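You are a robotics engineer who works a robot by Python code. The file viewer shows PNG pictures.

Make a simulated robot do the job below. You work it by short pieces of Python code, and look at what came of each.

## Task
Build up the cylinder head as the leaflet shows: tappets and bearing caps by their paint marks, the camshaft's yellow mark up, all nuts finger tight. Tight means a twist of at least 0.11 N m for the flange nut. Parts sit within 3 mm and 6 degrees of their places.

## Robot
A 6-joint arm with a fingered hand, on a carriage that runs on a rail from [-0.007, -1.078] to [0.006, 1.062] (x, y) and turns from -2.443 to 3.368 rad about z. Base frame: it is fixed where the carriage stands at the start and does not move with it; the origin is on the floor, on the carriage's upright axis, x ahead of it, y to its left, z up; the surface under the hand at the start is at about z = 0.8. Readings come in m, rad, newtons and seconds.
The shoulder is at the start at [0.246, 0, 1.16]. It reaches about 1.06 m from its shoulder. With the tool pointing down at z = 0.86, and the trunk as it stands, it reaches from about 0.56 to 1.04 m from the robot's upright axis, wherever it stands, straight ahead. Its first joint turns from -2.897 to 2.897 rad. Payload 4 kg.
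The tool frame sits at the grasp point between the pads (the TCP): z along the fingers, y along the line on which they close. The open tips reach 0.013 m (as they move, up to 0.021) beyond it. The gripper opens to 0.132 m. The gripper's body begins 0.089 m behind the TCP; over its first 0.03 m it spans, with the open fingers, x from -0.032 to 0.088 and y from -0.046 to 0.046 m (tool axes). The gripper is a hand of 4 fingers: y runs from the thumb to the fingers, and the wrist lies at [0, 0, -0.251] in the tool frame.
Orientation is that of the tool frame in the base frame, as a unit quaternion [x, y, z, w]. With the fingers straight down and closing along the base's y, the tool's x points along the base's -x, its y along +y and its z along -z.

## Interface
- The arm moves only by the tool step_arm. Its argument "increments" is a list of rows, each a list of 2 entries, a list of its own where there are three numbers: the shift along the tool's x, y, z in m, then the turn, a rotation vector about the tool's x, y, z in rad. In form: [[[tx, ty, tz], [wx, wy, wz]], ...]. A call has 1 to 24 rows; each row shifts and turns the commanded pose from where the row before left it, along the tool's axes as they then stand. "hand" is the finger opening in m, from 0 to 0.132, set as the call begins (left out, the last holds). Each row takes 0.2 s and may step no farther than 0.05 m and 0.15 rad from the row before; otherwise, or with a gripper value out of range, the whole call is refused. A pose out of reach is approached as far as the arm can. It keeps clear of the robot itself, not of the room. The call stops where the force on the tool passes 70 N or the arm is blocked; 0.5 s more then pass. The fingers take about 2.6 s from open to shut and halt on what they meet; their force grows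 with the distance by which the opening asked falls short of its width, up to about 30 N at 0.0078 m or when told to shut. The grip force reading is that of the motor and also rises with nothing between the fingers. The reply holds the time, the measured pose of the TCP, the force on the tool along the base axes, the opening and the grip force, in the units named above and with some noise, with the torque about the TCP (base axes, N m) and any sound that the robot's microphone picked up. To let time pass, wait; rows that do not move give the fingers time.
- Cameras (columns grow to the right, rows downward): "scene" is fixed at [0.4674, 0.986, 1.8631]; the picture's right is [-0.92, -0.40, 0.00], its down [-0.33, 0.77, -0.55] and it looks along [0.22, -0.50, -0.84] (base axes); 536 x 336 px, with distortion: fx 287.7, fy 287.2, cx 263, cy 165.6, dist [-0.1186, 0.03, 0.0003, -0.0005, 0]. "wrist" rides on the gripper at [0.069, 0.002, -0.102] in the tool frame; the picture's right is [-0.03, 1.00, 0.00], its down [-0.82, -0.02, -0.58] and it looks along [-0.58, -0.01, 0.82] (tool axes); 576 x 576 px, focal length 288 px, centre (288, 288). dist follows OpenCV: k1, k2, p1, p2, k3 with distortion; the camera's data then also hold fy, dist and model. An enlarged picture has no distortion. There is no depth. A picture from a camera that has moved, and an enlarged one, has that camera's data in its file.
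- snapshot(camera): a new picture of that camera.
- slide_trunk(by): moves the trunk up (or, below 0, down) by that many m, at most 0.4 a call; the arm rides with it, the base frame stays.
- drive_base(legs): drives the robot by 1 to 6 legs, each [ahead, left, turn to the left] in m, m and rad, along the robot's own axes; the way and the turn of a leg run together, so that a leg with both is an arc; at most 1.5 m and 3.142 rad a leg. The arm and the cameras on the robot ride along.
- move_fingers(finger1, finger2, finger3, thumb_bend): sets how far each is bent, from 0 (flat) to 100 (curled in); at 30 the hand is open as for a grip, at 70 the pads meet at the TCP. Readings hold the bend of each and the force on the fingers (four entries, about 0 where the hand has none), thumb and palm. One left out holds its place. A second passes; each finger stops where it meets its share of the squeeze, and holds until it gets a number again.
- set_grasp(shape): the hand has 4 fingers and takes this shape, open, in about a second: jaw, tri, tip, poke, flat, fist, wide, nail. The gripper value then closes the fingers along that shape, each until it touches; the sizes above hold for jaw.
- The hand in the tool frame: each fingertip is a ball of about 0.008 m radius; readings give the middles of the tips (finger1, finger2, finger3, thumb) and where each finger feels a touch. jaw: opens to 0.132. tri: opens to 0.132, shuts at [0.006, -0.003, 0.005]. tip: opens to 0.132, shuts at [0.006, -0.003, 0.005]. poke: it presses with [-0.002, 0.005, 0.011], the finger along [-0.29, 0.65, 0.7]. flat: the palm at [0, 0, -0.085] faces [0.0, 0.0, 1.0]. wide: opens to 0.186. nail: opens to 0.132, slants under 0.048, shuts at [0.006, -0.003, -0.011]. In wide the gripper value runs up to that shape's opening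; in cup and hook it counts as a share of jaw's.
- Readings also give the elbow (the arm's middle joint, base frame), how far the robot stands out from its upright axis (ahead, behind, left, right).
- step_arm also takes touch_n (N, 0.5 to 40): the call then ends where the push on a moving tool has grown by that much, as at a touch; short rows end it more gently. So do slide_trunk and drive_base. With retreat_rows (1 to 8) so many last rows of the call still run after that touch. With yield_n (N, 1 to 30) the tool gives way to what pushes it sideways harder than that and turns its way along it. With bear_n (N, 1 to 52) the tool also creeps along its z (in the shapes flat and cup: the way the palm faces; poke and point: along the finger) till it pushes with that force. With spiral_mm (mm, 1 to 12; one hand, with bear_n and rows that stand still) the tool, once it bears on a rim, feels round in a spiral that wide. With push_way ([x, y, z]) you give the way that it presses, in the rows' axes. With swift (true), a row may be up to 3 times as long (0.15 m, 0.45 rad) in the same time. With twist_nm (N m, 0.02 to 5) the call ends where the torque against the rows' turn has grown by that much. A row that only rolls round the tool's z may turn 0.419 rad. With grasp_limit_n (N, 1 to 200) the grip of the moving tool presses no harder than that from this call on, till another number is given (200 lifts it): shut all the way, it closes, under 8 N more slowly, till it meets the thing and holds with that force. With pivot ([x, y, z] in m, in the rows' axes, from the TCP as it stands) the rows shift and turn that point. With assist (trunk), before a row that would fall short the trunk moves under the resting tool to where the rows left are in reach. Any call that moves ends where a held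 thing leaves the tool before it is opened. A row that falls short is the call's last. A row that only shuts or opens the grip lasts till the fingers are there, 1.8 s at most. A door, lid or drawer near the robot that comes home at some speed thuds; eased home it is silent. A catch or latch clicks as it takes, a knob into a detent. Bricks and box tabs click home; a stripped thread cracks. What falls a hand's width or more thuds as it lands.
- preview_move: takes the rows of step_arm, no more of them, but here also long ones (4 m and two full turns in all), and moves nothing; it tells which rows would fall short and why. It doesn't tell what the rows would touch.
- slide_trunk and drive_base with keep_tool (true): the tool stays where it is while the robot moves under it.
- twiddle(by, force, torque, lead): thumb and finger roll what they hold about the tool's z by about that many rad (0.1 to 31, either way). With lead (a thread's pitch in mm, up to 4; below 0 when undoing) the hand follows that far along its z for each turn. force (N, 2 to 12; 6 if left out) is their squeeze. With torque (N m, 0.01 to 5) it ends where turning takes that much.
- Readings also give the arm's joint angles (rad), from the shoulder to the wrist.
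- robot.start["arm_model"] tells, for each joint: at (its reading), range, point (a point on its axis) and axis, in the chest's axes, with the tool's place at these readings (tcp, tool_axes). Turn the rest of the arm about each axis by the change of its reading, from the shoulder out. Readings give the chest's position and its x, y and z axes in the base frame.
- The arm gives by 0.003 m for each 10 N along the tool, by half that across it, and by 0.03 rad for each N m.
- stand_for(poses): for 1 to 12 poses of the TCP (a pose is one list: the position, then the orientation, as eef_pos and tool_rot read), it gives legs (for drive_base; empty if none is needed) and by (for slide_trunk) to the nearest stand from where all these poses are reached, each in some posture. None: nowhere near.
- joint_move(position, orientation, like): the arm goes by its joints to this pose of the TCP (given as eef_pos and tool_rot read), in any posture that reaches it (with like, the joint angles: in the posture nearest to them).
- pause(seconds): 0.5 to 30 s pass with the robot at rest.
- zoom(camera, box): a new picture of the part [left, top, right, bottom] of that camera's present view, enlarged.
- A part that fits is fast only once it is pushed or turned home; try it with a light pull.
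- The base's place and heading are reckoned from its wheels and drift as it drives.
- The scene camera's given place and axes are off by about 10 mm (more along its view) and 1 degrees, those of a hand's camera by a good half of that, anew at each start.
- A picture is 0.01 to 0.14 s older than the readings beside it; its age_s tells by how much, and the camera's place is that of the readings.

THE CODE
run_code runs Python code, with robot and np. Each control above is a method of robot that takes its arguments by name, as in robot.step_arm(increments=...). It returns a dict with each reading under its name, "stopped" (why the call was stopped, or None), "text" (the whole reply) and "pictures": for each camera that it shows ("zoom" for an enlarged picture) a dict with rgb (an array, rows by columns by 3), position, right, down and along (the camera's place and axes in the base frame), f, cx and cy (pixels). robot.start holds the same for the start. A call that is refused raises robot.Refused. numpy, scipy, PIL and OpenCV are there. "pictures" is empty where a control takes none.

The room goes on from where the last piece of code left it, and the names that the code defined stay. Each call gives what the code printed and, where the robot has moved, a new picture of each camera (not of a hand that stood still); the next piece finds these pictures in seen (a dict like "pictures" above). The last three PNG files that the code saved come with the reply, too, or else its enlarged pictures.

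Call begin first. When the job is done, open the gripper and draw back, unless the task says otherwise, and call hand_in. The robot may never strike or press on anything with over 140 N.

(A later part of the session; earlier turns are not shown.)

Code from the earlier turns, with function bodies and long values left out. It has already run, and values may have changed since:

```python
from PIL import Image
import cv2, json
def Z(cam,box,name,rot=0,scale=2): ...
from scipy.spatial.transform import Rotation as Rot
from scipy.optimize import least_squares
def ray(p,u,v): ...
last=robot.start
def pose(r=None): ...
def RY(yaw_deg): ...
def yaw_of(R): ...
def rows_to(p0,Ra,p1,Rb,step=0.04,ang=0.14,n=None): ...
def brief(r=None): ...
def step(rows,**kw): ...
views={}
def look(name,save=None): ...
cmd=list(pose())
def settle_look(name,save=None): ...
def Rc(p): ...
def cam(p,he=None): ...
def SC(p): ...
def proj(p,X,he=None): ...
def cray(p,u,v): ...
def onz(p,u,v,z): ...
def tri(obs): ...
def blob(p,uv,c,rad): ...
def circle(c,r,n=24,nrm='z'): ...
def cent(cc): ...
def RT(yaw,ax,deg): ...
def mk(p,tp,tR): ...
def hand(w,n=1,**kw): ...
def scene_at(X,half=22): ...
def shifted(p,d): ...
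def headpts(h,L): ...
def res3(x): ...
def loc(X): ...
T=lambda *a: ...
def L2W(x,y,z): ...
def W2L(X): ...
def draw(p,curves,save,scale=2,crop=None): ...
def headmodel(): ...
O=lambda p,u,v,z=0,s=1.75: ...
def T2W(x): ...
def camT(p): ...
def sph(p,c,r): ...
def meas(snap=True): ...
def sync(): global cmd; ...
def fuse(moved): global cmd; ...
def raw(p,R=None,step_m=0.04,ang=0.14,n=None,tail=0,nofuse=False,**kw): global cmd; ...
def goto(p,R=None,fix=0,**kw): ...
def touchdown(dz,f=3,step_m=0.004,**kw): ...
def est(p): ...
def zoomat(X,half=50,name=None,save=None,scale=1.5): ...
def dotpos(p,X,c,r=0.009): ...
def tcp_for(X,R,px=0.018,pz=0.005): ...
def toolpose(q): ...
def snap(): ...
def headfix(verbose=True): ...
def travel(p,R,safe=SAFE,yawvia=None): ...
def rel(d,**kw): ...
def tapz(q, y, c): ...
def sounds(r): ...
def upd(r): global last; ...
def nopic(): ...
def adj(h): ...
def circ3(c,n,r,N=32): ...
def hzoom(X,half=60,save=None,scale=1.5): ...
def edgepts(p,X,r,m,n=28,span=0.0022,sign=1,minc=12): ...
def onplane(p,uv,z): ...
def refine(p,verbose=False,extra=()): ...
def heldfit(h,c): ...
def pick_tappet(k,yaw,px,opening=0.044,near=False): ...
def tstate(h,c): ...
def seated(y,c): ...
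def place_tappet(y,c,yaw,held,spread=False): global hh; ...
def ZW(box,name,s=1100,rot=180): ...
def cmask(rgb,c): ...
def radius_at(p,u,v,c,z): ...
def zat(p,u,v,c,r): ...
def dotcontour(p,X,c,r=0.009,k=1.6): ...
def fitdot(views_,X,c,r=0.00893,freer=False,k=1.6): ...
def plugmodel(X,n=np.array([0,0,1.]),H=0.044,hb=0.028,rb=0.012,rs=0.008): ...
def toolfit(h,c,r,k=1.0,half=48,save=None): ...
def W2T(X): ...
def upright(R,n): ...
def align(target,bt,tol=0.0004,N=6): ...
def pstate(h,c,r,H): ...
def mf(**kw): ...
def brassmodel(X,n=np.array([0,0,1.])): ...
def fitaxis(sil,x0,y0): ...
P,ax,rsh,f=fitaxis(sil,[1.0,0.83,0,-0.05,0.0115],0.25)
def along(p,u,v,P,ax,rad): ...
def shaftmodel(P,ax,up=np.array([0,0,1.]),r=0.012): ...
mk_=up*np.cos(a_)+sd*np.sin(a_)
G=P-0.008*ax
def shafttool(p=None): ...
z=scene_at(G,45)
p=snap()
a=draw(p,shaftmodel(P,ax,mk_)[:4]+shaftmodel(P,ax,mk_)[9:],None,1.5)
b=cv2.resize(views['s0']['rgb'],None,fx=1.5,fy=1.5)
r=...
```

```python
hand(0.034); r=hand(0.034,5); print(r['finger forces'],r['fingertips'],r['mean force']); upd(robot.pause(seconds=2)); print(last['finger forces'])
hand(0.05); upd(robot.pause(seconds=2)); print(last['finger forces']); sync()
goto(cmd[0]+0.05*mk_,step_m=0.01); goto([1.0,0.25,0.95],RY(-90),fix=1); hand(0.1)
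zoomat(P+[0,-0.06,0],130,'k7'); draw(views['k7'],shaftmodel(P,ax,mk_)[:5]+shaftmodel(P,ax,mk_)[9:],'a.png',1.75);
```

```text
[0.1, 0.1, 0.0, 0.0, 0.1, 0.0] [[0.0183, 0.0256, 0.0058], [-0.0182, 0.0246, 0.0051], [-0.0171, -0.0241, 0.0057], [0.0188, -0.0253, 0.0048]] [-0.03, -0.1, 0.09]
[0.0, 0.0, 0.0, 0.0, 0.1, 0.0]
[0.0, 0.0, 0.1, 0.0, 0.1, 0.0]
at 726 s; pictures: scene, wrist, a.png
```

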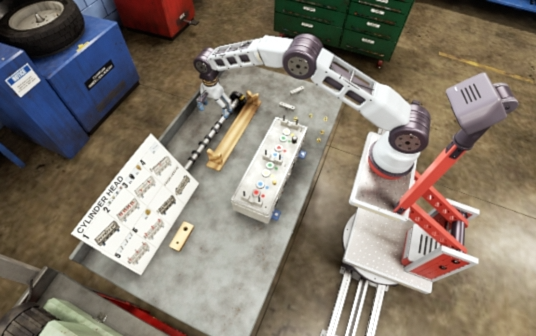

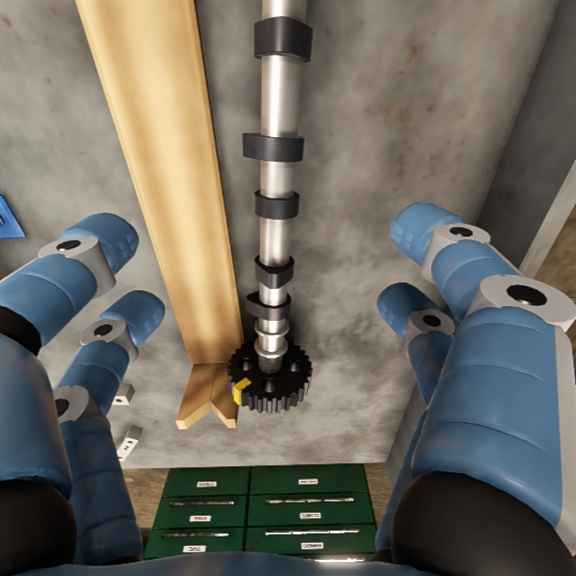

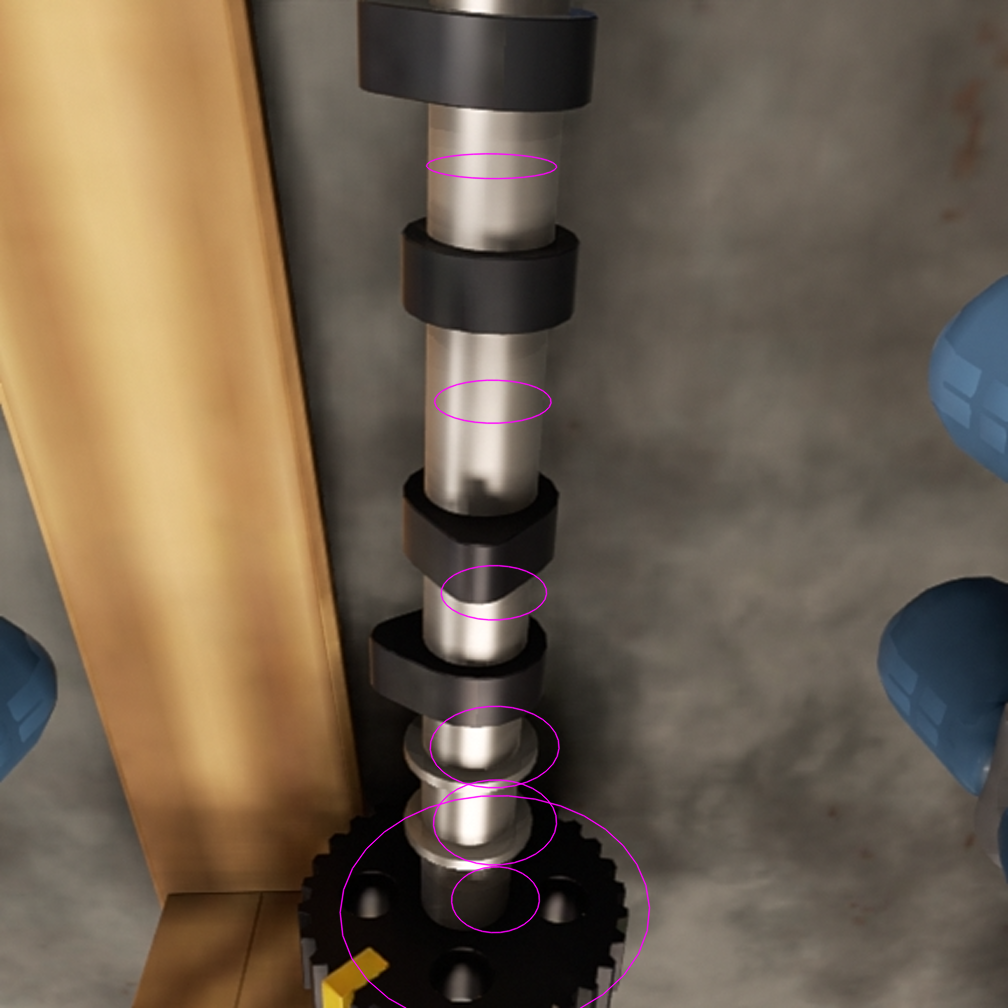

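```python
goto([0.93,0.20,0.98],RY(0),fix=1); hand(0.132); zoomat(P+[0,-0.05,0],150,'k8')
k7=views['k7']
sil=[(k7,1.75,[(428,150),(563,150),(426,400),(543,400),(422,620),(529,620),(421,900),(506,900)])]
def rs(x):
    P_=np.array([x[0],0.25,x[1]]);a=np.array([x[2],1,x[3]]);a/=np.linalg.norm(a);out=[]
    for p,s,pts in sil:
        for u,v in pts:
            o,d=cray(p,u/s,v/s);nn=np.cross(d,a);nn/=np.linalg.norm(nn);out.append((abs((o-P_)@nn)-0.012)*1000)
    return out+[(x[1]-0.833)*100,(x[3]+0.068)*30]
s=least_squares(rs,[1.003,0.833,0.08,-0.068],x_scale=0.001);x=s.x;P2=np.array([x[0],0.25,x[1]]);ax2=np.array([x[2],1,x[3]]);ax2/=np.linalg.norm(ax2);print(P2,ax2,s.fun.round(2))
def markdir(ax,deg):
    up=np.array([0,0,1.]);up-=(up@ax)*ax;up/=np.linalg.norm(up);sd=np.cross(ax,up);a_=np.radians(deg); return up*np.cos(a_)+sd*np.sin(a_)
draw(views['k8'],shaftmodel(P2,ax2,markdir(ax2,-47)),'a.png',1.75);
```

```text
[1.0029 0.25   0.835 ] [ 0.0867  0.9943 -0.0617] [ 0.26  0.31  0.03 -0.07  0.28  0.33 -0.41 -0.41  0.2   0.18]
at 730 s; pictures: scene, wrist, a.png
```

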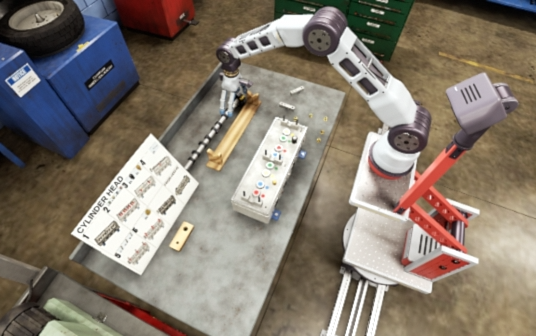

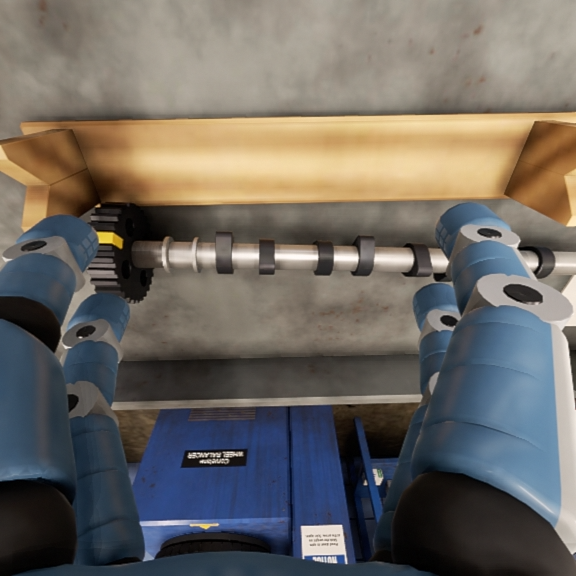

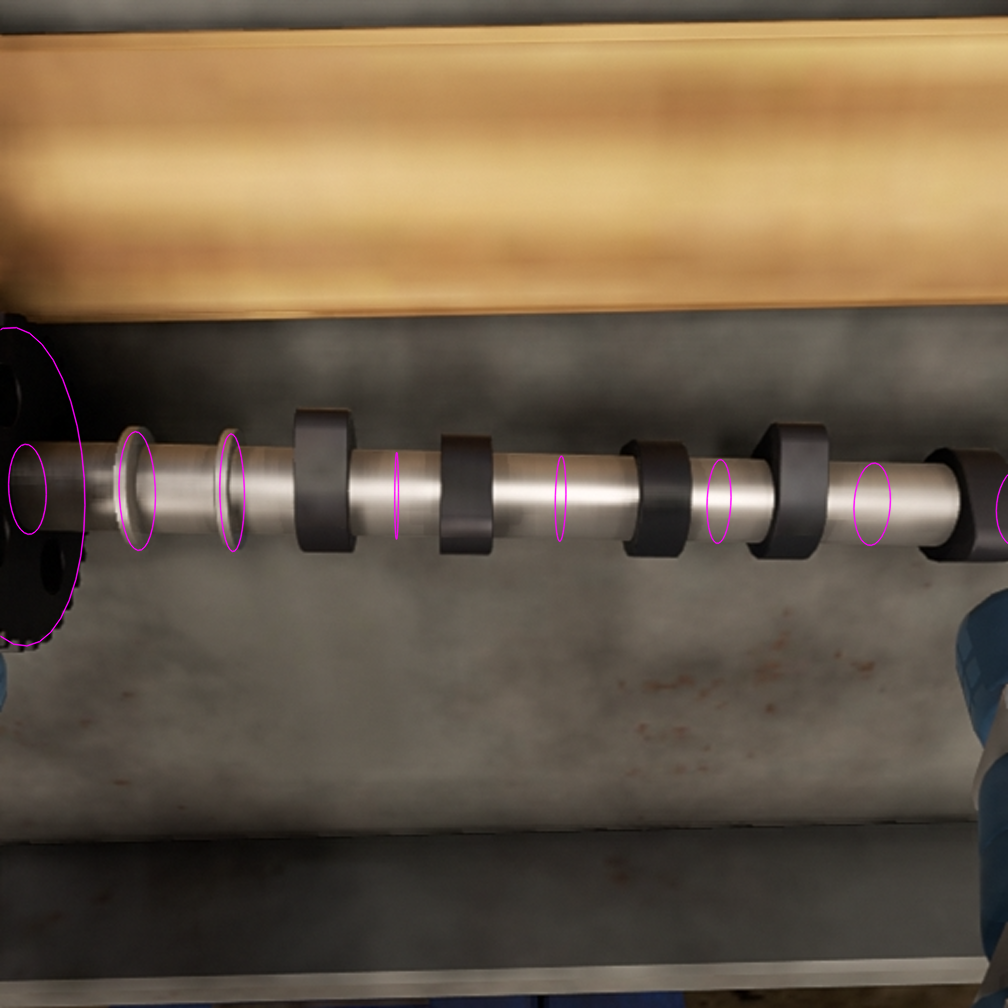

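```python
def gripframe(P,ax,roll,s=-0.010,d=0.011):
    u=markdir(ax,roll); R=Rot.from_matrix(np.column_stack([ax,np.cross(-u,ax),-u])); return P+s*ax-(d-0.005)*u,R,u
G,Rg,u=gripframe(P2,ax2,-18); hand(0.048)
goto([0.98,0.24,0.96],RY(-90)); goto(G+0.07*u,Rg); goto(G+0.04*u,Rg,fix=1,step_m=0.01)
r=raw(G,Rg,step_m=0.005,touch_n=4); brief()
def strip(ps,save='a.png',x0=190,x1=360):
    Image.fromarray(np.hstack([p['rgb'][120:,x0:x1] for p in ps])).resize((int((x1-x0)*len(ps)*1.3),int(456*1.3)),Image.LANCZOS).save(save)
def rep(r=None):
    r=r or last; print(r['eef_pos'],r.get('mean force'),r['torque'],r['finger forces'][:5],[(round(t[1]*1e3,1),round(t[2]*1e3,1)) for t in r['fingertips']],r['stopped'])
ps=[snap()]
if not r['stopped']:
    hand(0.0,grasp_limit_n=7); hand(0.0,3); rep(); ps.append(snap())
    hand(0.0,4,grasp_limit_n=18); rep(); ps.append(snap()); print(last.get('touch'))
    for k in range(3):
        r=rel([0,0,0.004],step_m=0.002,tail=3); rep(); ps.append(snap())
        if r['stopped']: break
strip(ps)
```

```text
p [1.0027 0.239  0.8291] yaw -95.1 z [ 0.302 -0.092 -0.949] F [0.2, 0.4, -0.2] T [-0.04, -0.01, 0.01] w 0.0481 g 0.1 stop None
[1.0041, 0.2392, 0.8279] [-0.71, 0.3, -6.42] [0.0, -0.03, 0.02] [5.5, 4.4, 5.9, 0.1, 7.1] [(10.5, 5.0), (10.4, 5.3), (-12.3, 5.0), (-12.6, 5.2)] None
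[1.0044, 0.2387, 0.8271] [0.16, 0.31, -8.98] [0.02, -0.07, 0.09] [12.0, 12.7, 12.7, 0.0, 15.6] [(4.3, 2.4), (3.3, 2.0), (-5.3, 1.3), (-6.8, 1.9)] None
[[0.018, 0.0027, -0.0012], [-0.0181, 0.003, -0.0015], [-0.0178, -0.004, -0.0031], [0.0182, -0.0075, -0.0051]]
[1.0039, 0.2392, 0.8298] [0.76, 0.1, -10.2] [0.17, -0.13, 0.08] [0.0, 10.5, 11.6, 0.0, 0.3] [(3.5, 1.4), (2.1, 2.1), (-4.2, 1.4), (-6.7, 3.0)] None
[1.0049, 0.2389, 0.8346] [0.48, 0.23, -16.01] [0.09, -0.12, 0.04] [0.0, 0.0, 0.1, 0.1, 0.4] [(3.5, 1.4), (3.3, 1.6), (-4.7, 2.5), (-6.7, 3.0)] None
[1.0035, 0.2386, 0.8416] [0.59, 0.05, -15.79] [0.2, -0.13, 0.17] [0.0, 0.0, 0.1, 0.0, 1.6] [(3.5, 1.4), (3.3, 1.6), (-5.4, 4.3), (-6.7, 3.0)] None
at 749 s; pictures: scene, wrist, a.png
```

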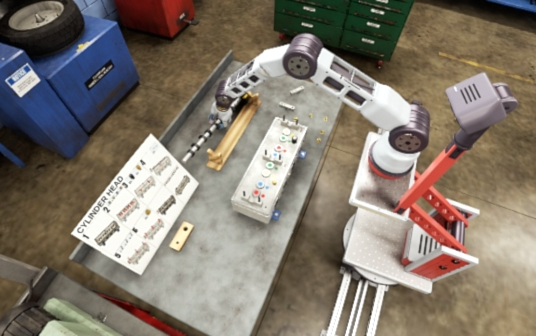

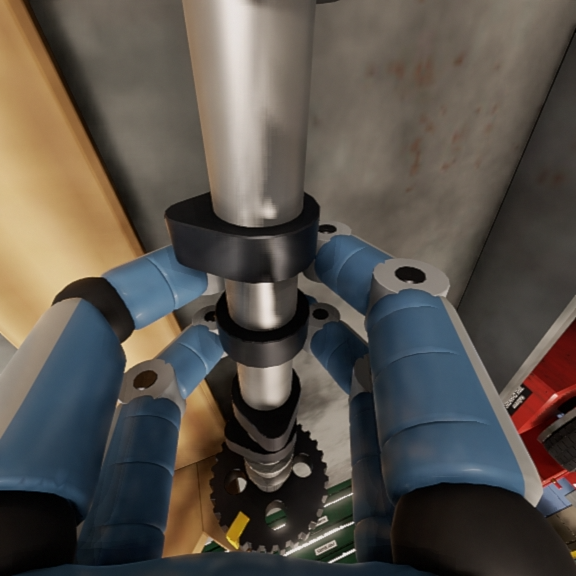

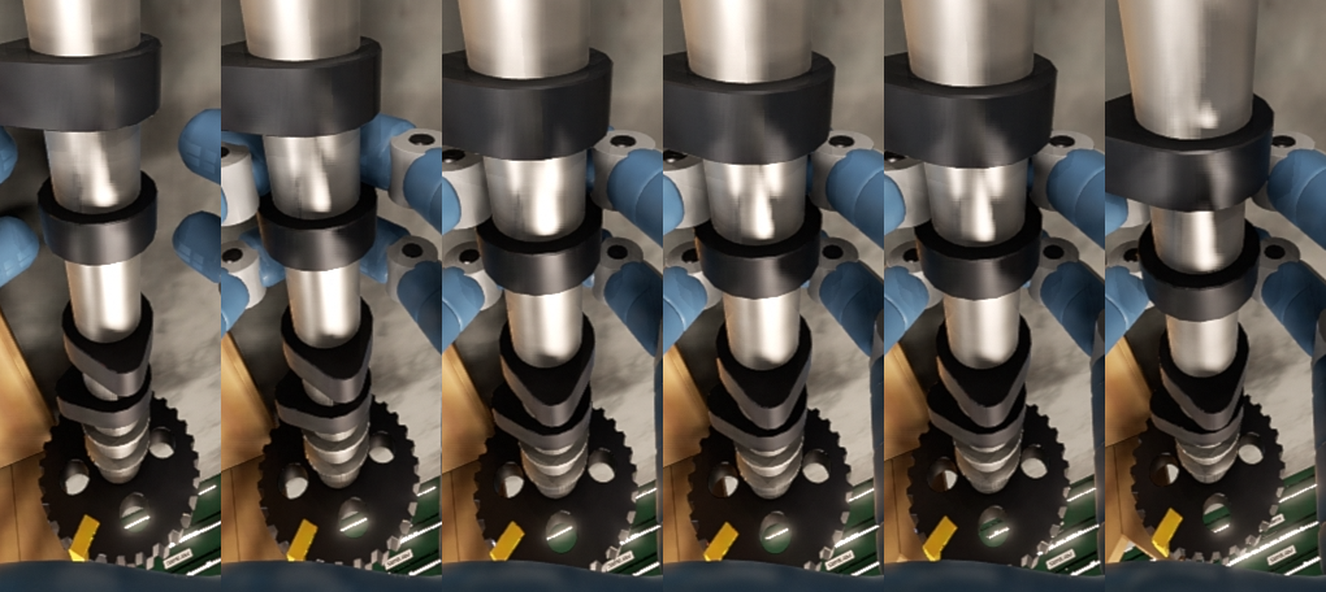

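```python
r=upd(robot.pause(seconds=1)); rep()
for k in range(14):
    r=rel([0,0,-0.002],step_m=0.001,tail=2); rep()
    if r['stopped'] or r['mean force'][2]>-2: break
for w in (0.006,0.012,0.018,0.024,0.03): hand(w,2)
rep(); hand(0.046,3); upd(robot.pause(seconds=1)); rep(); sync()
ps=[snap()]; strip(ps)
```

```text
[1.0031, 0.239, 0.8413] [0.67, -0.08, -16.09] [0.17, -0.13, 0.13] [0.0, 0.0, 0.0, 0.0, 1.5] [(3.5, 1.4), (3.3, 1.6), (-5.4, 4.3), (-6.7, 3.0)] None
[1.0029, 0.238, 0.8413] [0.78, -0.64, -15.95] [0.1, -0.11, 0.13] [0.0, 0.1, 0.0, 0.1, 1.5] [(3.5, 1.4), (3.3, 1.6), (-5.4, 4.3), (-6.7, 3.0)] None
[1.0036, 0.2378, 0.8393] [0.87, -0.53, -15.58] [0.1, -0.11, 0.1] [0.0, 0.0, 0.0, 0.0, 1.2] [(3.5, 1.4), (3.3, 1.6), (-5.4, 4.3), (-6.7, 3.0)] None
[1.0037, 0.2383, 0.8363] [0.36, -0.15, -14.83] [0.06, -0.12, 0.09] [0.0, 0.0, 0.1, 0.0, 1.3] [(3.5, 1.4), (3.3, 1.6), (-5.4, 4.3), (-7.2, 3.7)] None
[1.0033, 0.2384, 0.835] [0.98, 0.46, -15.1] [0.02, -0.08, 0.14] [0.0, 0.0, 0.1, 0.1, 1.5] [(3.5, 1.4), (3.3, 1.6), (-5.4, 4.3), (-7.2, 3.7)] None
[1.0024, 0.2382, 0.8333] [0.7, -0.34, -15.25] [0.01, -0.07, 0.17] [0.0, 0.0, 0.0, 0.1, 1.4] [(3.5, 1.4), (3.3, 1.6), (-5.4, 4.3), (-7.2, 3.7)] None
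[1.0041, 0.2375, 0.8311] [0.78, -0.22, -14.86] [-0.06, -0.06, 0.17] [0.1, 0.0, 0.2, 0.0, 1.4] [(3.5, 1.4), (3.3, 1.6), (-5.4, 4.3), (-7.2, 3.7)] None
[1.0035, 0.2365, 0.8296] [0.92, 0.79, -14.62] [-0.02, -0.05, 0.18] [0.0, 0.1, 0.1, 0.0, 1.4] [(3.5, 1.4), (3.3, 1.6), (-5.4, 4.3), (-7.2, 3.7)] None
[1.0029, 0.2377, 0.8281] [0.91, -0.24, -14.48] [-0.07, -0.05, 0.14] [0.0, 0.0, 0.0, 0.0, 1.2] [(3.5, 1.4), (3.3, 1.6), (-5.4, 4.3), (-7.2, 3.7)] None
[1.0036, 0.2377, 0.8254] [0.77, 0.17, -14.5] [-0.08, -0.02, 0.13] [0.0, 0.0, 0.0, 0.0, 1.2] [(1.8, 2.1), (3.3, 1.6), (-5.6, 3.8), (-7.2, 3.7)] None
[1.0042, 0.237, 0.8247] [1.11, 0.1, -14.09] [-0.06, -0.04, 0.15] [0.0, 0.1, 0.0, 0.0, 1.3] [(1.8, 2.1), (3.3, 1.6), (-5.6, 3.8), (-7.2, 3.7)] None
[1.0044, 0.2378, 0.8217] [0.7, 0.44, -14.75] [-0.11, -0.04, 0.16] [0.0, 0.0, 0.1, 0.0, 1.1] [(1.8, 2.1), (3.3, 1.6), (-3.7, 2.9), (-7.2, 3.7)] None
[1.0036, 0.2373, 0.8206] [1.32, 1.19, -14.09] [-0.15, 0.01, 0.18] [0.1, 0.0, 0.0, 0.0, 0.9] [(1.8, 2.1), (3.3, 1.6), (-3.7, 2.9), (-7.2, 3.7)] None
[1.0031, 0.2364, 0.8197] [0.78, 0.57, -10.36] [-0.13, -0.01, 0.15] [0.0, 0.0, 0.1, 0.0, 1.0] [(1.8, 2.1), (3.3, 1.6), (-3.7, 2.9), (-7.2, 3.7)] None
[1.003, 0.2363, 0.8194] [1.25, 2.04, -7.36] [-0.05, 0.03, 0.12] [0.1, 0.0, 0.1, 0.1, 0.8] [(1.8, 2.1), (3.3, 1.6), (-3.7, 2.9), (-7.2, 3.7)] None
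[1.0022, 0.2366, 0.8226] [1.07, -0.69, 4.23] [0.12, 0.06, -0.05] [0.0, 0.0, 0.0, 0.0, 5.7] [(23.0, 4.5), (23.4, 4.6), (-22.7, 5.6), (-22.5, 5.3)] None
[1.0024, 0.238, 0.8253] [-1.0, -0.31, 3.33] [0.1, 0.11, 0.03] [0.0, 0.0, 0.0, 0.0, 3.5] [(31.0, 5.7), (30.7, 5.8), (-30.5, 6.2), (-32.2, 5.9)] None
at 775 s; pictures: scene, wrist, a.png
```

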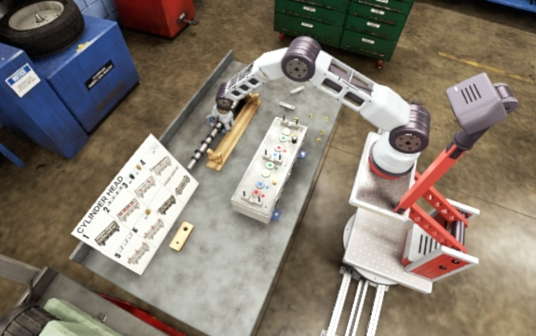

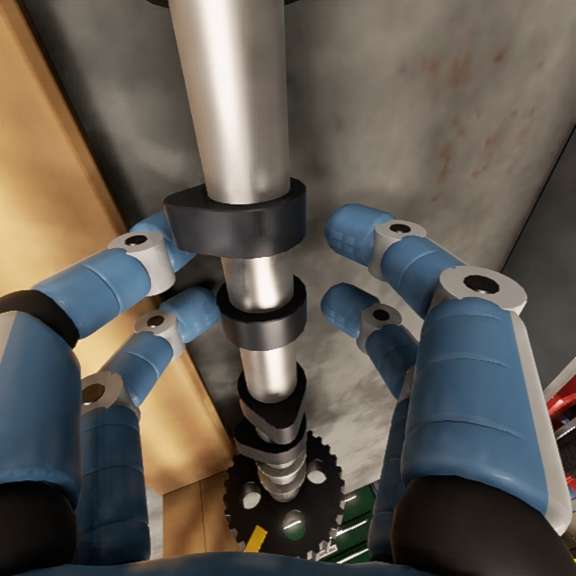

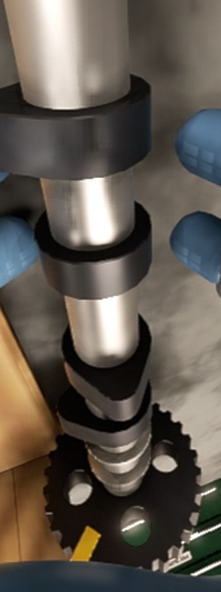

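```python
goto(cmd[0]+0.008*u+[0,0,0.002],step_m=0.004); rep(); goto(cmd[0]+0.05*u,step_m=0.01); goto([1.0,0.22,0.95],RY(-90),fix=1); hand(0.1)
zoomat(P+[0,-0.08,0],140,'k9'); draw(views['k9'],shaftmodel(P2,ax2,markdir(ax2,-47))[:5]+shaftmodel(P2,ax2,markdir(ax2,-47))[9:],'a.png',1.75);
```

```text
[0.9992, 0.2376, 0.8257] None [-0.03, 0.02, 0.02] [0.0, 0.0, 0.2, 0.0, 0.0] [(31.0, 5.7), (30.7, 5.8), (-31.0, 4.0), (-30.9, 5.2)] None
at 782 s; pictures: scene, wrist, a.png
```

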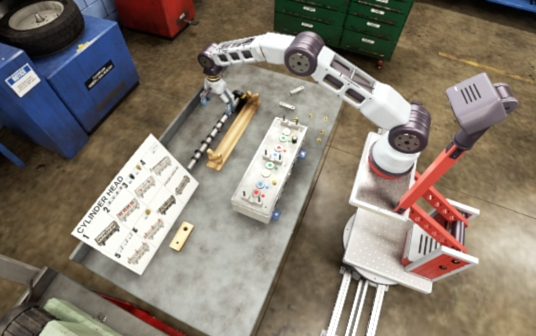

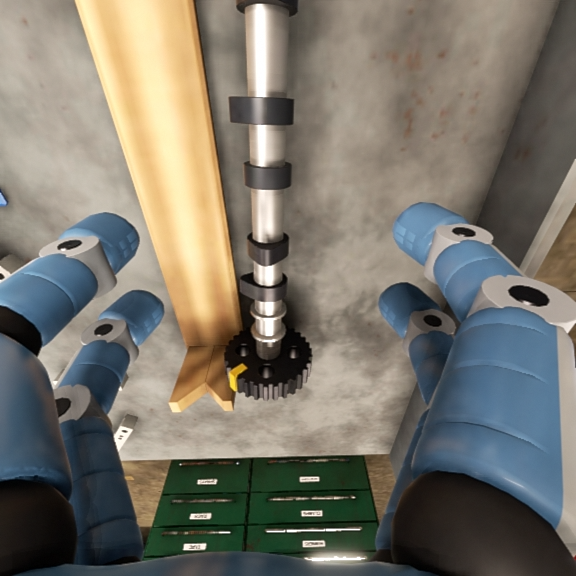

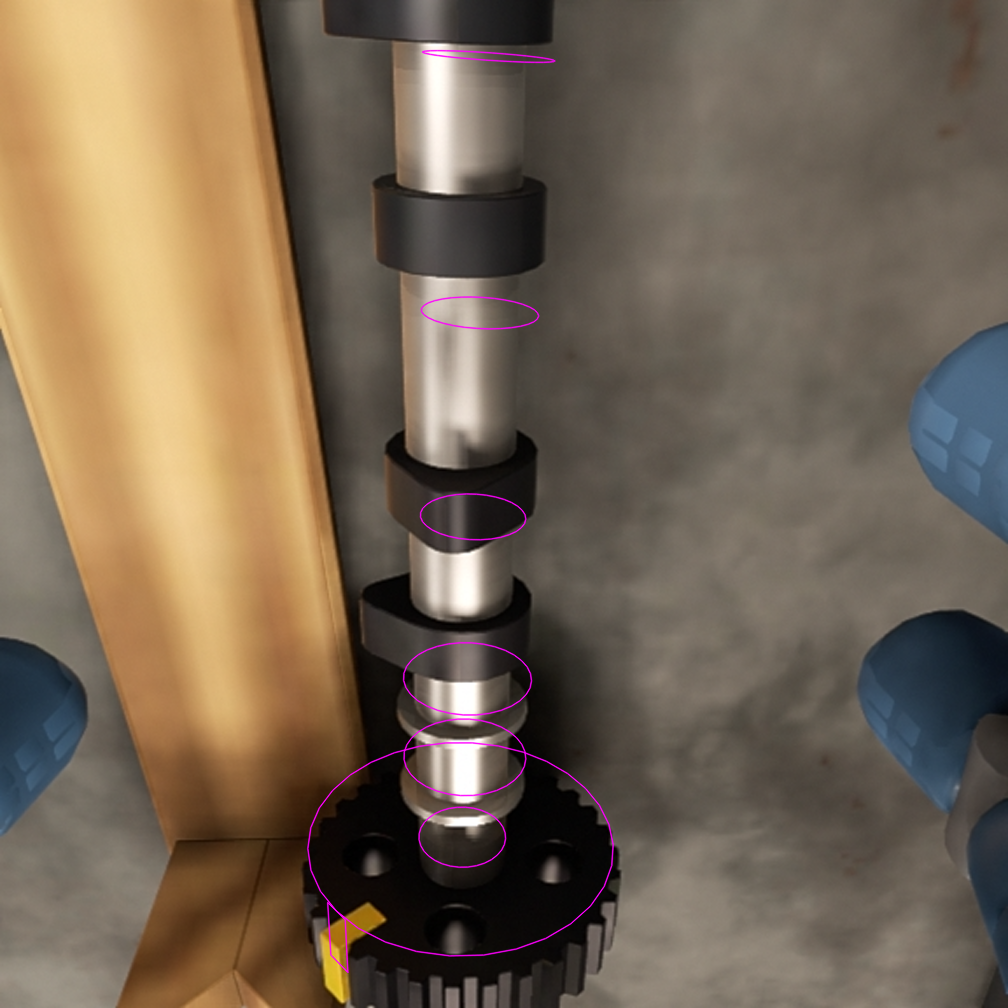

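```python
def fitshaft(p,s,pts,lobes,x0=None,z0=0.8345,sl=-0.065):
    def rs(x):
        P_=np.array([x[0],0.25,x[1]]);a=np.array([x[2],1,x[3]]);a/=np.linalg.norm(a);out=[]
        for u_,v in pts:
            o,d=cray(p,u_/s,v/s);nn=np.cross(d,a);nn/=np.linalg.norm(nn);out.append((abs((o-P_)@nn)-0.012)*1000)
        return out+[(x[1]-z0)*300,(x[3]-sl)*100]
    x=least_squares(rs,x0 or [1.0,0.834,0.05,sl],x_scale=0.001).x;P_=np.array([x[0],0.25,x[1]]);a=np.array([x[2],1,x[3]]);a/=np.linalg.norm(a)
    ds=[along(p,u_/s,v/s,P_,a,r)[0]-s0/1000 for u_,v,r,s0 in lobes]; print('shift',np.round(ds,4),np.round(rs(x),2))
    return P_+np.mean(ds)*a,a
k9=views['k9']
P3,ax3=fitshaft(k9,1.75,[(394,60),(525,60),(404,350),(518,350),(411,580),(513,580),(421,860),(503,860)],[(460,196,.016,0),(460,275,.016,-14),(460,43,.016,24)]);print(P3,ax3)
def markangle(p,u_,v,P,ax,s0=-0.178):
    o,d=cray(p,u_,v); t=((P+s0*ax-o)@ax)/(d@ax); m=o+t*d-(P+s0*ax); up=markdir(ax,0); return np.degrees(np.arctan2(m@np.cross(ax,up),m@up)),np.linalg.norm(m)
print(markangle(k9,377/1.75,911/1.75,P3,ax3),markangle(k9,332/1.75,941/1.75,P3,ax3))
G,Rg,u=gripframe(P3,ax3,-14,s=-0.043,d=0.007); hand(0.054)
goto(G+0.07*u,Rg); goto(G+0.04*u,Rg,fix=1,step_m=0.01)
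r=raw(G,Rg,step_m=0.005,touch_n=4); brief()
ps=[snap()]
if not r['stopped']:
    hand(0.0,grasp_limit_n=7); hand(0.0,3); rep(); ps.append(snap())
    hand(0.0,4,grasp_limit_n=18); rep(); ps.append(snap()); print(last.get('touch'))
    for k in range(3):
        r=rel([0,0,0.003],step_m=0.001,tail=3); rep(); ps.append(snap())
        if r['stopped']: break
    print(last.get('touch'))
strip(ps)
```

```text
shift [-0.0093 -0.0091 -0.0093] [ 0.01 -0.16 -0.13 -0.05 -0.06  0.19 -0.36 -0.51 -0.19  0.08]
[0.9974 0.2408 0.8345] [ 0.0593  0.9962 -0.0639]
(np.float64(-48.15674707858448), np.float64(0.029437943539574102)) (np.float64(-47.132255704853335), np.float64(0.04411524335190338))
p [0.9956 0.1968 0.8355] yaw -93.6 z [ 0.236 -0.08  -0.968] F [1.1, 0.3, 0.0] T [-0.05, -0.02, -0.02] w 0.0541 g 0.0 stop None
[0.9968, 0.1979, 0.8331] [-0.03, 0.25, -2.06] [-0.04, 0.0, -0.02] [4.8, 4.8, 5.2, 0.0, 6.0] [(14.5, 3.6), (20.4, 4.8), (-22.3, 5.2), (-17.3, 4.8)] None
[0.9963, 0.1969, 0.832] [0.05, 0.31, -4.99] [-0.05, -0.04, 0.01] [12.5, 13.4, 14.8, 0.0, 13.7] [(13.2, 4.5), (18.7, 4.7), (-20.7, 3.7), (-15.0, 3.8)] None
[[0.0184, 0.0093, 0.0008], [-0.0189, 0.0136, 0.0015], [-0.0174, -0.0159, 0.0017], [0.0175, -0.0122, 0.0005]]
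[0.9972, 0.1977, 0.8344] [0.11, 0.25, -12.67] [-0.09, -0.08, 0.03] [13.1, 13.8, 15.6, 0.0, 15.2] [(13.2, 4.5), (18.7, 4.7), (-20.7, 3.7), (-15.6, 3.6)] None
[0.9975, 0.1974, 0.8378] [-0.21, -0.28, -12.9] [-0.13, -0.03, 0.01] [12.5, 14.0, 14.8, 0.1, 16.3] [(13.2, 4.5), (18.7, 4.7), (-20.7, 3.7), (-15.6, 3.6)] None
[0.998, 0.1988, 0.8432] [-0.05, 0.02, -16.37] [-0.25, -0.04, -0.02] [13.0, 13.6, 14.9, 0.1, 16.7] [(13.2, 4.5), (18.0, 4.4), (-20.7, 3.7), (-15.6, 3.6)] None
[[0.0181, 0.0089, 0.0017], [-0.0181, 0.0133, 0.0016], [-0.0185, -0.0165, 0.0025], [0.0188, -0.0124, 0.0011]]
at 797 s; pictures: scene, wrist, a.png
```

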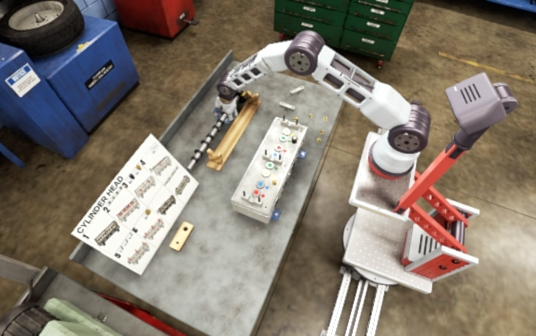

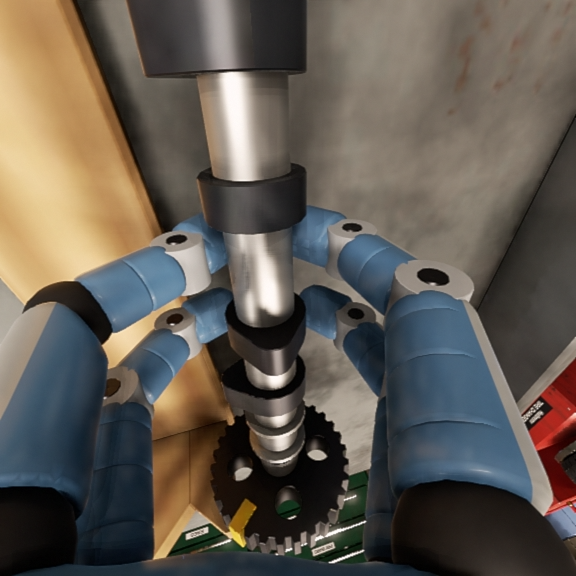

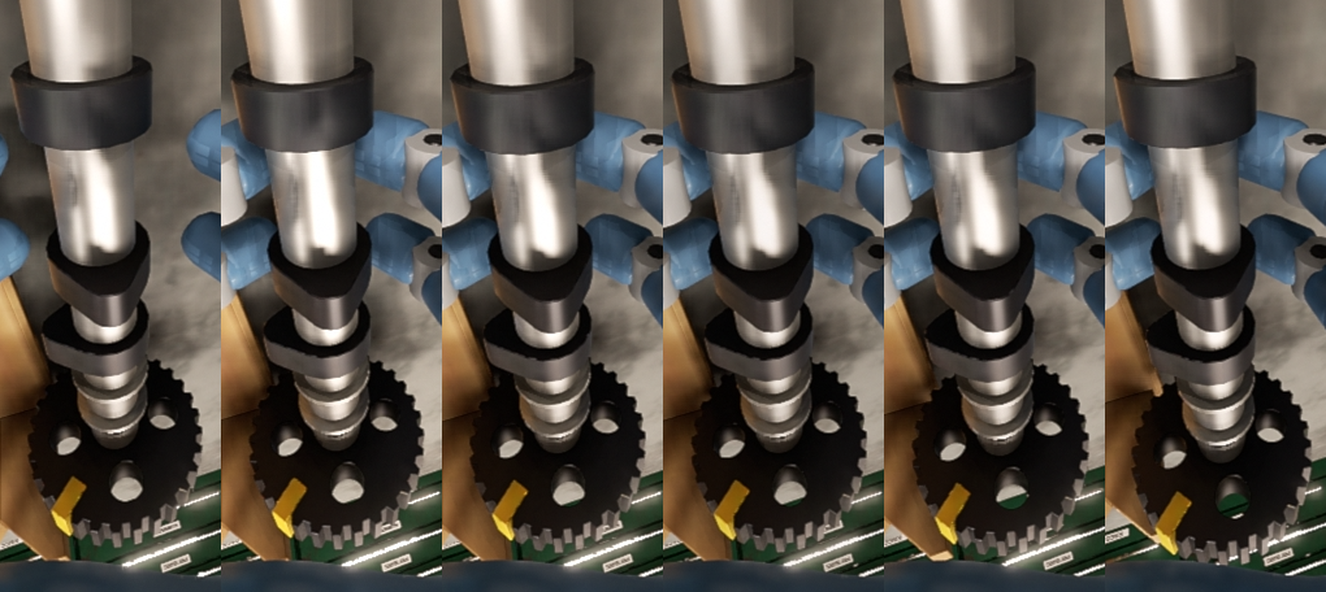

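```python
ps=[]
for k in range(5):
    r=rel([0,0,0.003],step_m=0.001,tail=4); rep(); ps.append(snap())
    if r['stopped']: break
upd(robot.pause(seconds=2)); rep(); ps.append(snap()); print(last.get('touch'))
strip(ps)
```

```text
[0.996, 0.1987, 0.8474] [-0.02, 0.09, -16.76] [-0.31, -0.06, 0.01] [13.2, 13.6, 14.3, 0.0, 17.2] [(13.2, 4.5), (18.0, 4.4), (-20.7, 3.7), (-15.9, 5.1)] None
[0.9956, 0.1988, 0.8505] [0.01, 0.0, -16.59] [-0.35, 0.0, 0.0] [13.2, 13.0, 13.7, 0.1, 17.9] [(13.2, 4.5), (18.0, 4.4), (-20.7, 3.7), (-15.9, 5.1)] None
[0.9969, 0.1998, 0.8533] [-0.29, 0.04, -16.82] [-0.4, -0.01, -0.01] [13.3, 13.0, 13.6, 0.1, 18.1] [(13.2, 4.5), (18.0, 4.4), (-20.7, 3.7), (-15.8, 4.0)] None
[0.9971, 0.1984, 0.8547] [-0.2, -0.11, -16.4] [-0.37, -0.01, -0.02] [13.1, 12.8, 13.2, 0.1, 18.2] [(13.2, 4.5), (18.0, 4.4), (-20.7, 3.7), (-15.8, 4.0)] None
[0.9966, 0.1984, 0.8584] [0.21, -0.1, -16.68] [-0.36, -0.03, 0.02] [13.1, 12.6, 13.1, 0.1, 18.2] [(13.2, 4.5), (18.0, 4.4), (-20.7, 3.7), (-15.8, 4.0)] None
[0.9965, 0.1984, 0.8584] [-0.11, -0.02, -16.75] [-0.34, -0.04, -0.03] [13.2, 12.7, 13.2, 0.1, 18.2] [(13.2, 4.5), (18.0, 4.4), (-20.7, 3.7), (-15.8, 4.0)] None
[[0.0191, 0.0088, 0.002], [-0.0172, 0.0145, 0.0021], [-0.0176, -0.0161, 0.002], [0.0181, -0.0127, 0.0006]]
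at 808 s; pictures: scene, wrist, a.png
```

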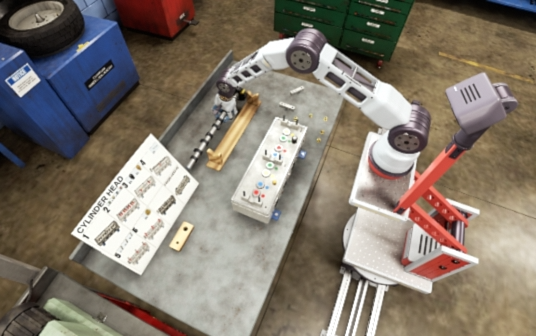

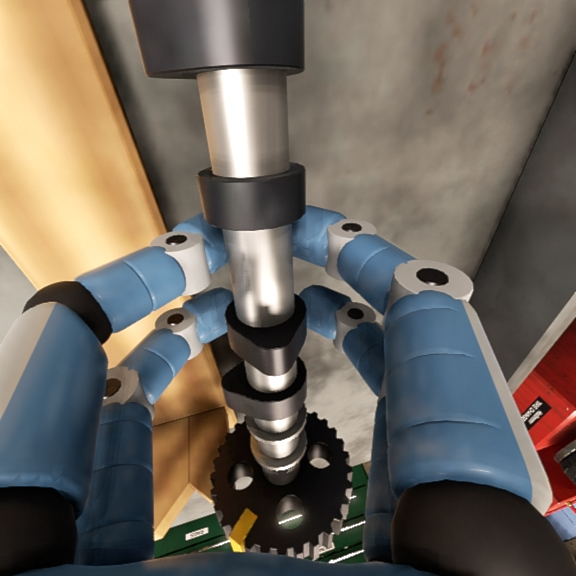

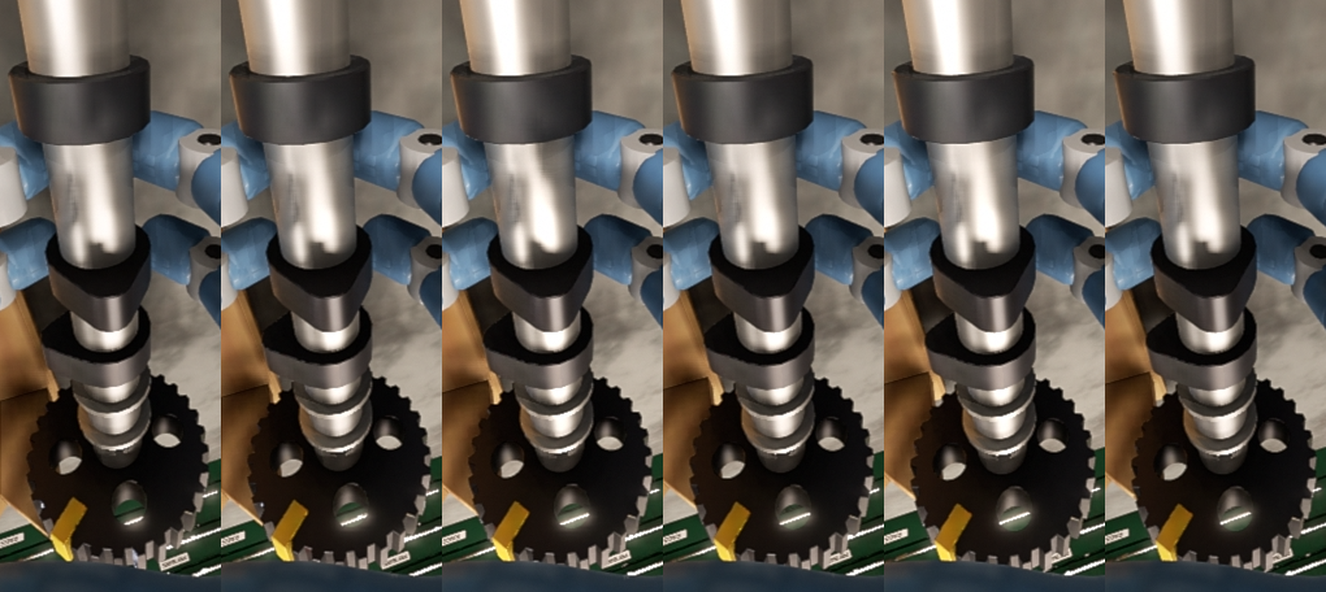

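```python
sync()
ax4=np.array([0.03,1,-0.055]);ax4/=np.linalg.norm(ax4)
G2,Rg2,u2=gripframe(np.array([0.993,0.255,0.8345]),ax4,9,s=-0.043,d=0.007)
rows=rows_to(cmd[0],cmd[1],G2+[0,0,0.024],Rg2,0.003,0.03); print(len(rows)); print(robot.preview_move(increments=rows)['text'])
print(robot.preview_move(increments=rows_to(cmd[0],cmd[1],G2,Rg2,0.01,0.1))['text'])
```

```text
14
every row is in reach
fingertips at the last pose, as now bent (base frame): [[1.003, 0.229, 0.852], [1.007, 0.193, 0.853], [0.968, 0.195, 0.859], [0.974, 0.23, 0.856]]
every row is in reach
fingertips at the last pose, as now bent (base frame): [[1.004, 0.229, 0.828], [1.008, 0.193, 0.829], [0.969, 0.195, 0.835], [0.975, 0.23, 0.832]]
at 808 s; pictures: scene, wrist
```

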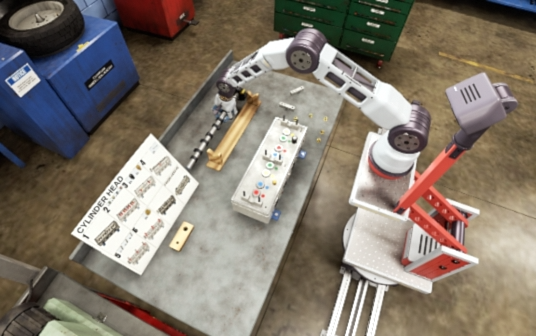

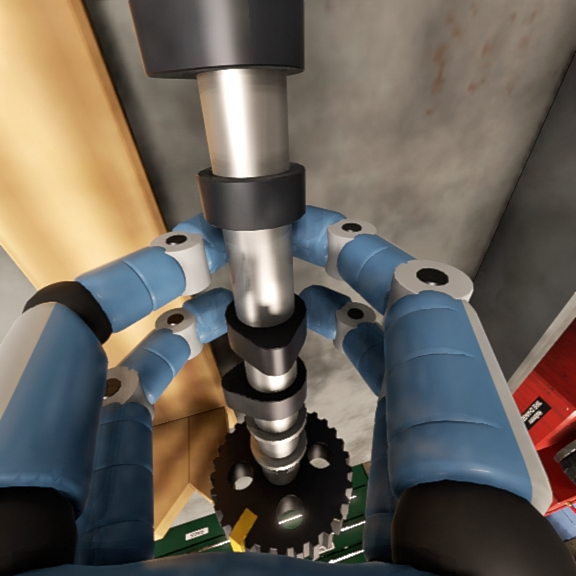

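```python
G2,Rg2,u2=gripframe(np.array([0.992,0.255,0.8345]),ax4,12,s=-0.043,d=0.007)
print(robot.preview_move(increments=rows_to(cmd[0],cmd[1],G2,Rg2,0.01,0.1))['text'].split('\n')[0])
ps=[]
r=raw(G2+[0,0,0.024],Rg2,step_m=0.003,ang=0.025,tail=3,nofuse=True); rep(); ps.append(snap())
if not r['stopped']:
    r=rel([0,0,-0.014],step_m=0.001,tail=2); rep()
    for k in range(12):
        r=rel([0,0,-0.002],step_m=0.001,tail=2); rep()
        if r['stopped'] or r['mean force'][2]>-3: break
    ps.append(snap())
strip(ps)
```

```text
every row is in reach
[0.9902, 0.212, 0.8603] [-0.1, -0.47, -15.39] [-0.1, 0.06, -0.02] [17.5, 12.5, 10.5, 0.0, 14.3] [(14.2, 5.6), (16.4, 4.6), (-17.0, 4.2), (-14.0, 3.6)] None
[0.9907, 0.2143, 0.8456] [0.47, -0.49, -14.86] [0.02, 0.0, -0.02] [15.5, 13.5, 10.7, 0.1, 13.1] [(13.4, 4.6), (16.4, 4.6), (-17.0, 4.2), (-12.2, 3.9)] None
[0.99, 0.2128, 0.8425] [0.3, -0.55, -15.23] [0.12, 0.04, -0.03] [15.0, 13.4, 11.1, 0.0, 12.8] [(13.4, 4.6), (16.4, 4.6), (-17.0, 4.2), (-12.6, 3.3)] None
[0.9887, 0.2129, 0.8405] [0.04, -0.39, -14.92] [0.08, 0.04, 0.0] [15.1, 13.6, 12.0, 0.0, 12.4] [(13.4, 4.6), (16.4, 4.6), (-17.0, 4.2), (-12.6, 3.1)] None
[0.99, 0.2125, 0.8368] [0.38, -0.37, -14.98] [0.03, 0.01, -0.01] [14.6, 13.7, 12.0, 0.0, 11.5] [(12.0, 4.1), (16.4, 4.6), (-17.0, 4.2), (-12.6, 3.1)] None
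[0.9885, 0.2131, 0.8352] [0.18, -0.3, -14.77] [0.04, 0.08, -0.05] [13.6, 14.4, 11.9, 0.0, 11.3] [(12.0, 4.1), (16.4, 4.6), (-17.0, 4.2), (-12.4, 3.2)] None
[0.9887, 0.2135, 0.8344] [0.0, -0.45, -15.0] [0.07, 0.06, -0.05] [13.6, 14.3, 11.9, 0.0, 11.0] [(11.8, 2.5), (16.4, 4.6), (-17.0, 4.2), (-12.5, 3.9)] None
[0.9895, 0.2114, 0.8324] [0.02, -0.03, -14.9] [0.07, 0.04, -0.04] [13.2, 14.7, 11.7, 0.0, 10.8] [(11.8, 2.5), (16.4, 4.6), (-17.0, 4.2), (-12.5, 3.9)] None
[0.9886, 0.2125, 0.8304] [-0.06, -0.23, -14.93] [0.03, 0.03, 0.04] [12.1, 15.1, 12.4, 0.1, 9.5] [(10.7, 3.7), (16.4, 4.6), (-17.0, 4.2), (-12.3, 2.3)] None
[0.989, 0.213, 0.8277] [0.34, -0.65, -14.38] [0.14, 0.07, 0.02] [0.0, 12.4, 8.6, 0.0, 0.0] [(4.2, 1.3), (6.8, 1.1), (-5.9, 1.2), (-5.8, 2.0)] None
[0.9888, 0.2128, 0.8269] [-0.1, -0.24, -13.95] [0.21, 0.03, 0.02] [0.1, 12.8, 8.9, 0.1, 0.0] [(4.2, 1.3), (6.8, 1.1), (-5.9, 1.2), (-5.8, 2.0)] None
[0.9887, 0.2114, 0.8238] [-0.18, -0.33, -13.69] [0.3, 0.03, -0.01] [0.0, 12.7, 9.1, 0.1, 0.0] [(4.2, 1.3), (6.8, 1.1), (-5.9, 1.2), (-5.8, 2.0)] None
[0.9891, 0.2133, 0.821] [0.17, 0.24, -13.81] [0.21, 0.0, 0.01] [0.0, 12.8, 9.2, 0.0, 0.0] [(4.2, 1.3), (6.8, 1.1), (-5.9, 1.2), (-5.8, 2.0)] None
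[0.9873, 0.2129, 0.8197] [0.06, 0.52, -14.11] [0.22, 0.0, 0.01] [0.0, 12.7, 9.6, 0.0, 0.0] [(4.2, 1.3), (6.8, 1.1), (-5.9, 1.2), (-5.8, 2.0)] None
at 831 s; pictures: scene, wrist, a.png
```

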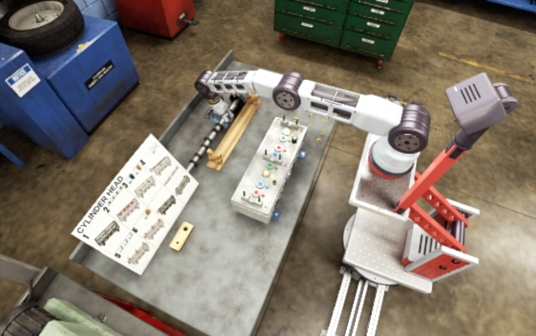

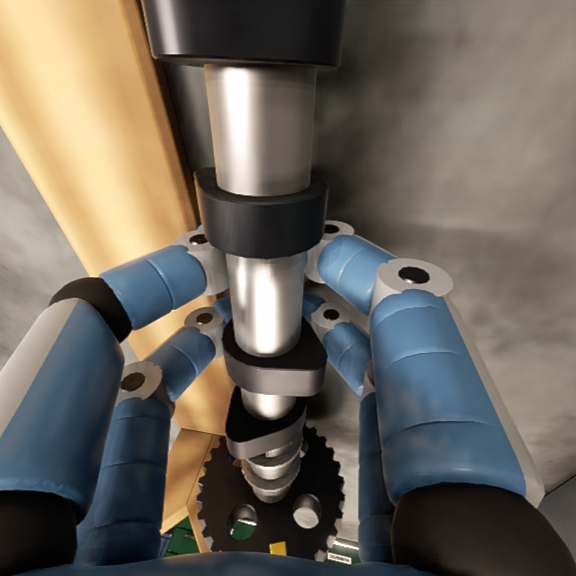

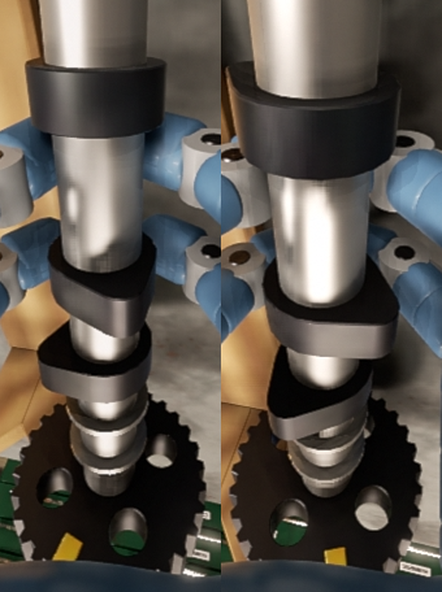

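```python
sync(); print(cmd[0],cmd[1].apply([0,0,1]))
def gearfit(save=None):
    """gear holes (bright blobs in the black face) -> centre and roll, by eye"""
    p=robot.zoom(camera='wrist',box=[180,396,360,576])['pictures']['zoom']; p=est(p)
    if save: Image.fromarray(p['rgb']).save(save)
    return p
def rollhand(deg,piv,**kw):
    R=cmd[1]*Rot.from_euler('x',deg,degrees=True); c=T2W(piv); return raw(c-R.apply(piv),R,step_m=0.003,ang=0.02,tail=3,nofuse=True,**kw)
piv=np.array([0,0,-0.021])
print(cmd[1].apply([0,0,1]),(cmd[1]*Rot.from_euler('x',-10,degrees=True)).apply([0,0,1]))
rel([0,0,0.004],step_m=0.001); r=rollhand(-17,piv); rep()
p=gearfit('a.png')
```

```text
[0.9877 0.2121 0.8196] [-0.2101 -0.0483 -0.9765]
[-0.2101 -0.0483 -0.9765] [-0.0372 -0.0539 -0.9979]
[0.9938, 0.2125, 0.824] [-0.13, -0.12, -14.77] [0.16, -0.01, 0.08] [0.0, 13.1, 9.7, 0.0, 0.2] [(3.3, 1.1), (5.8, 0.9), (-5.9, 1.2), (-5.1, 3.2)] None
at 835 s; pictures: scene, wrist, a.png
```

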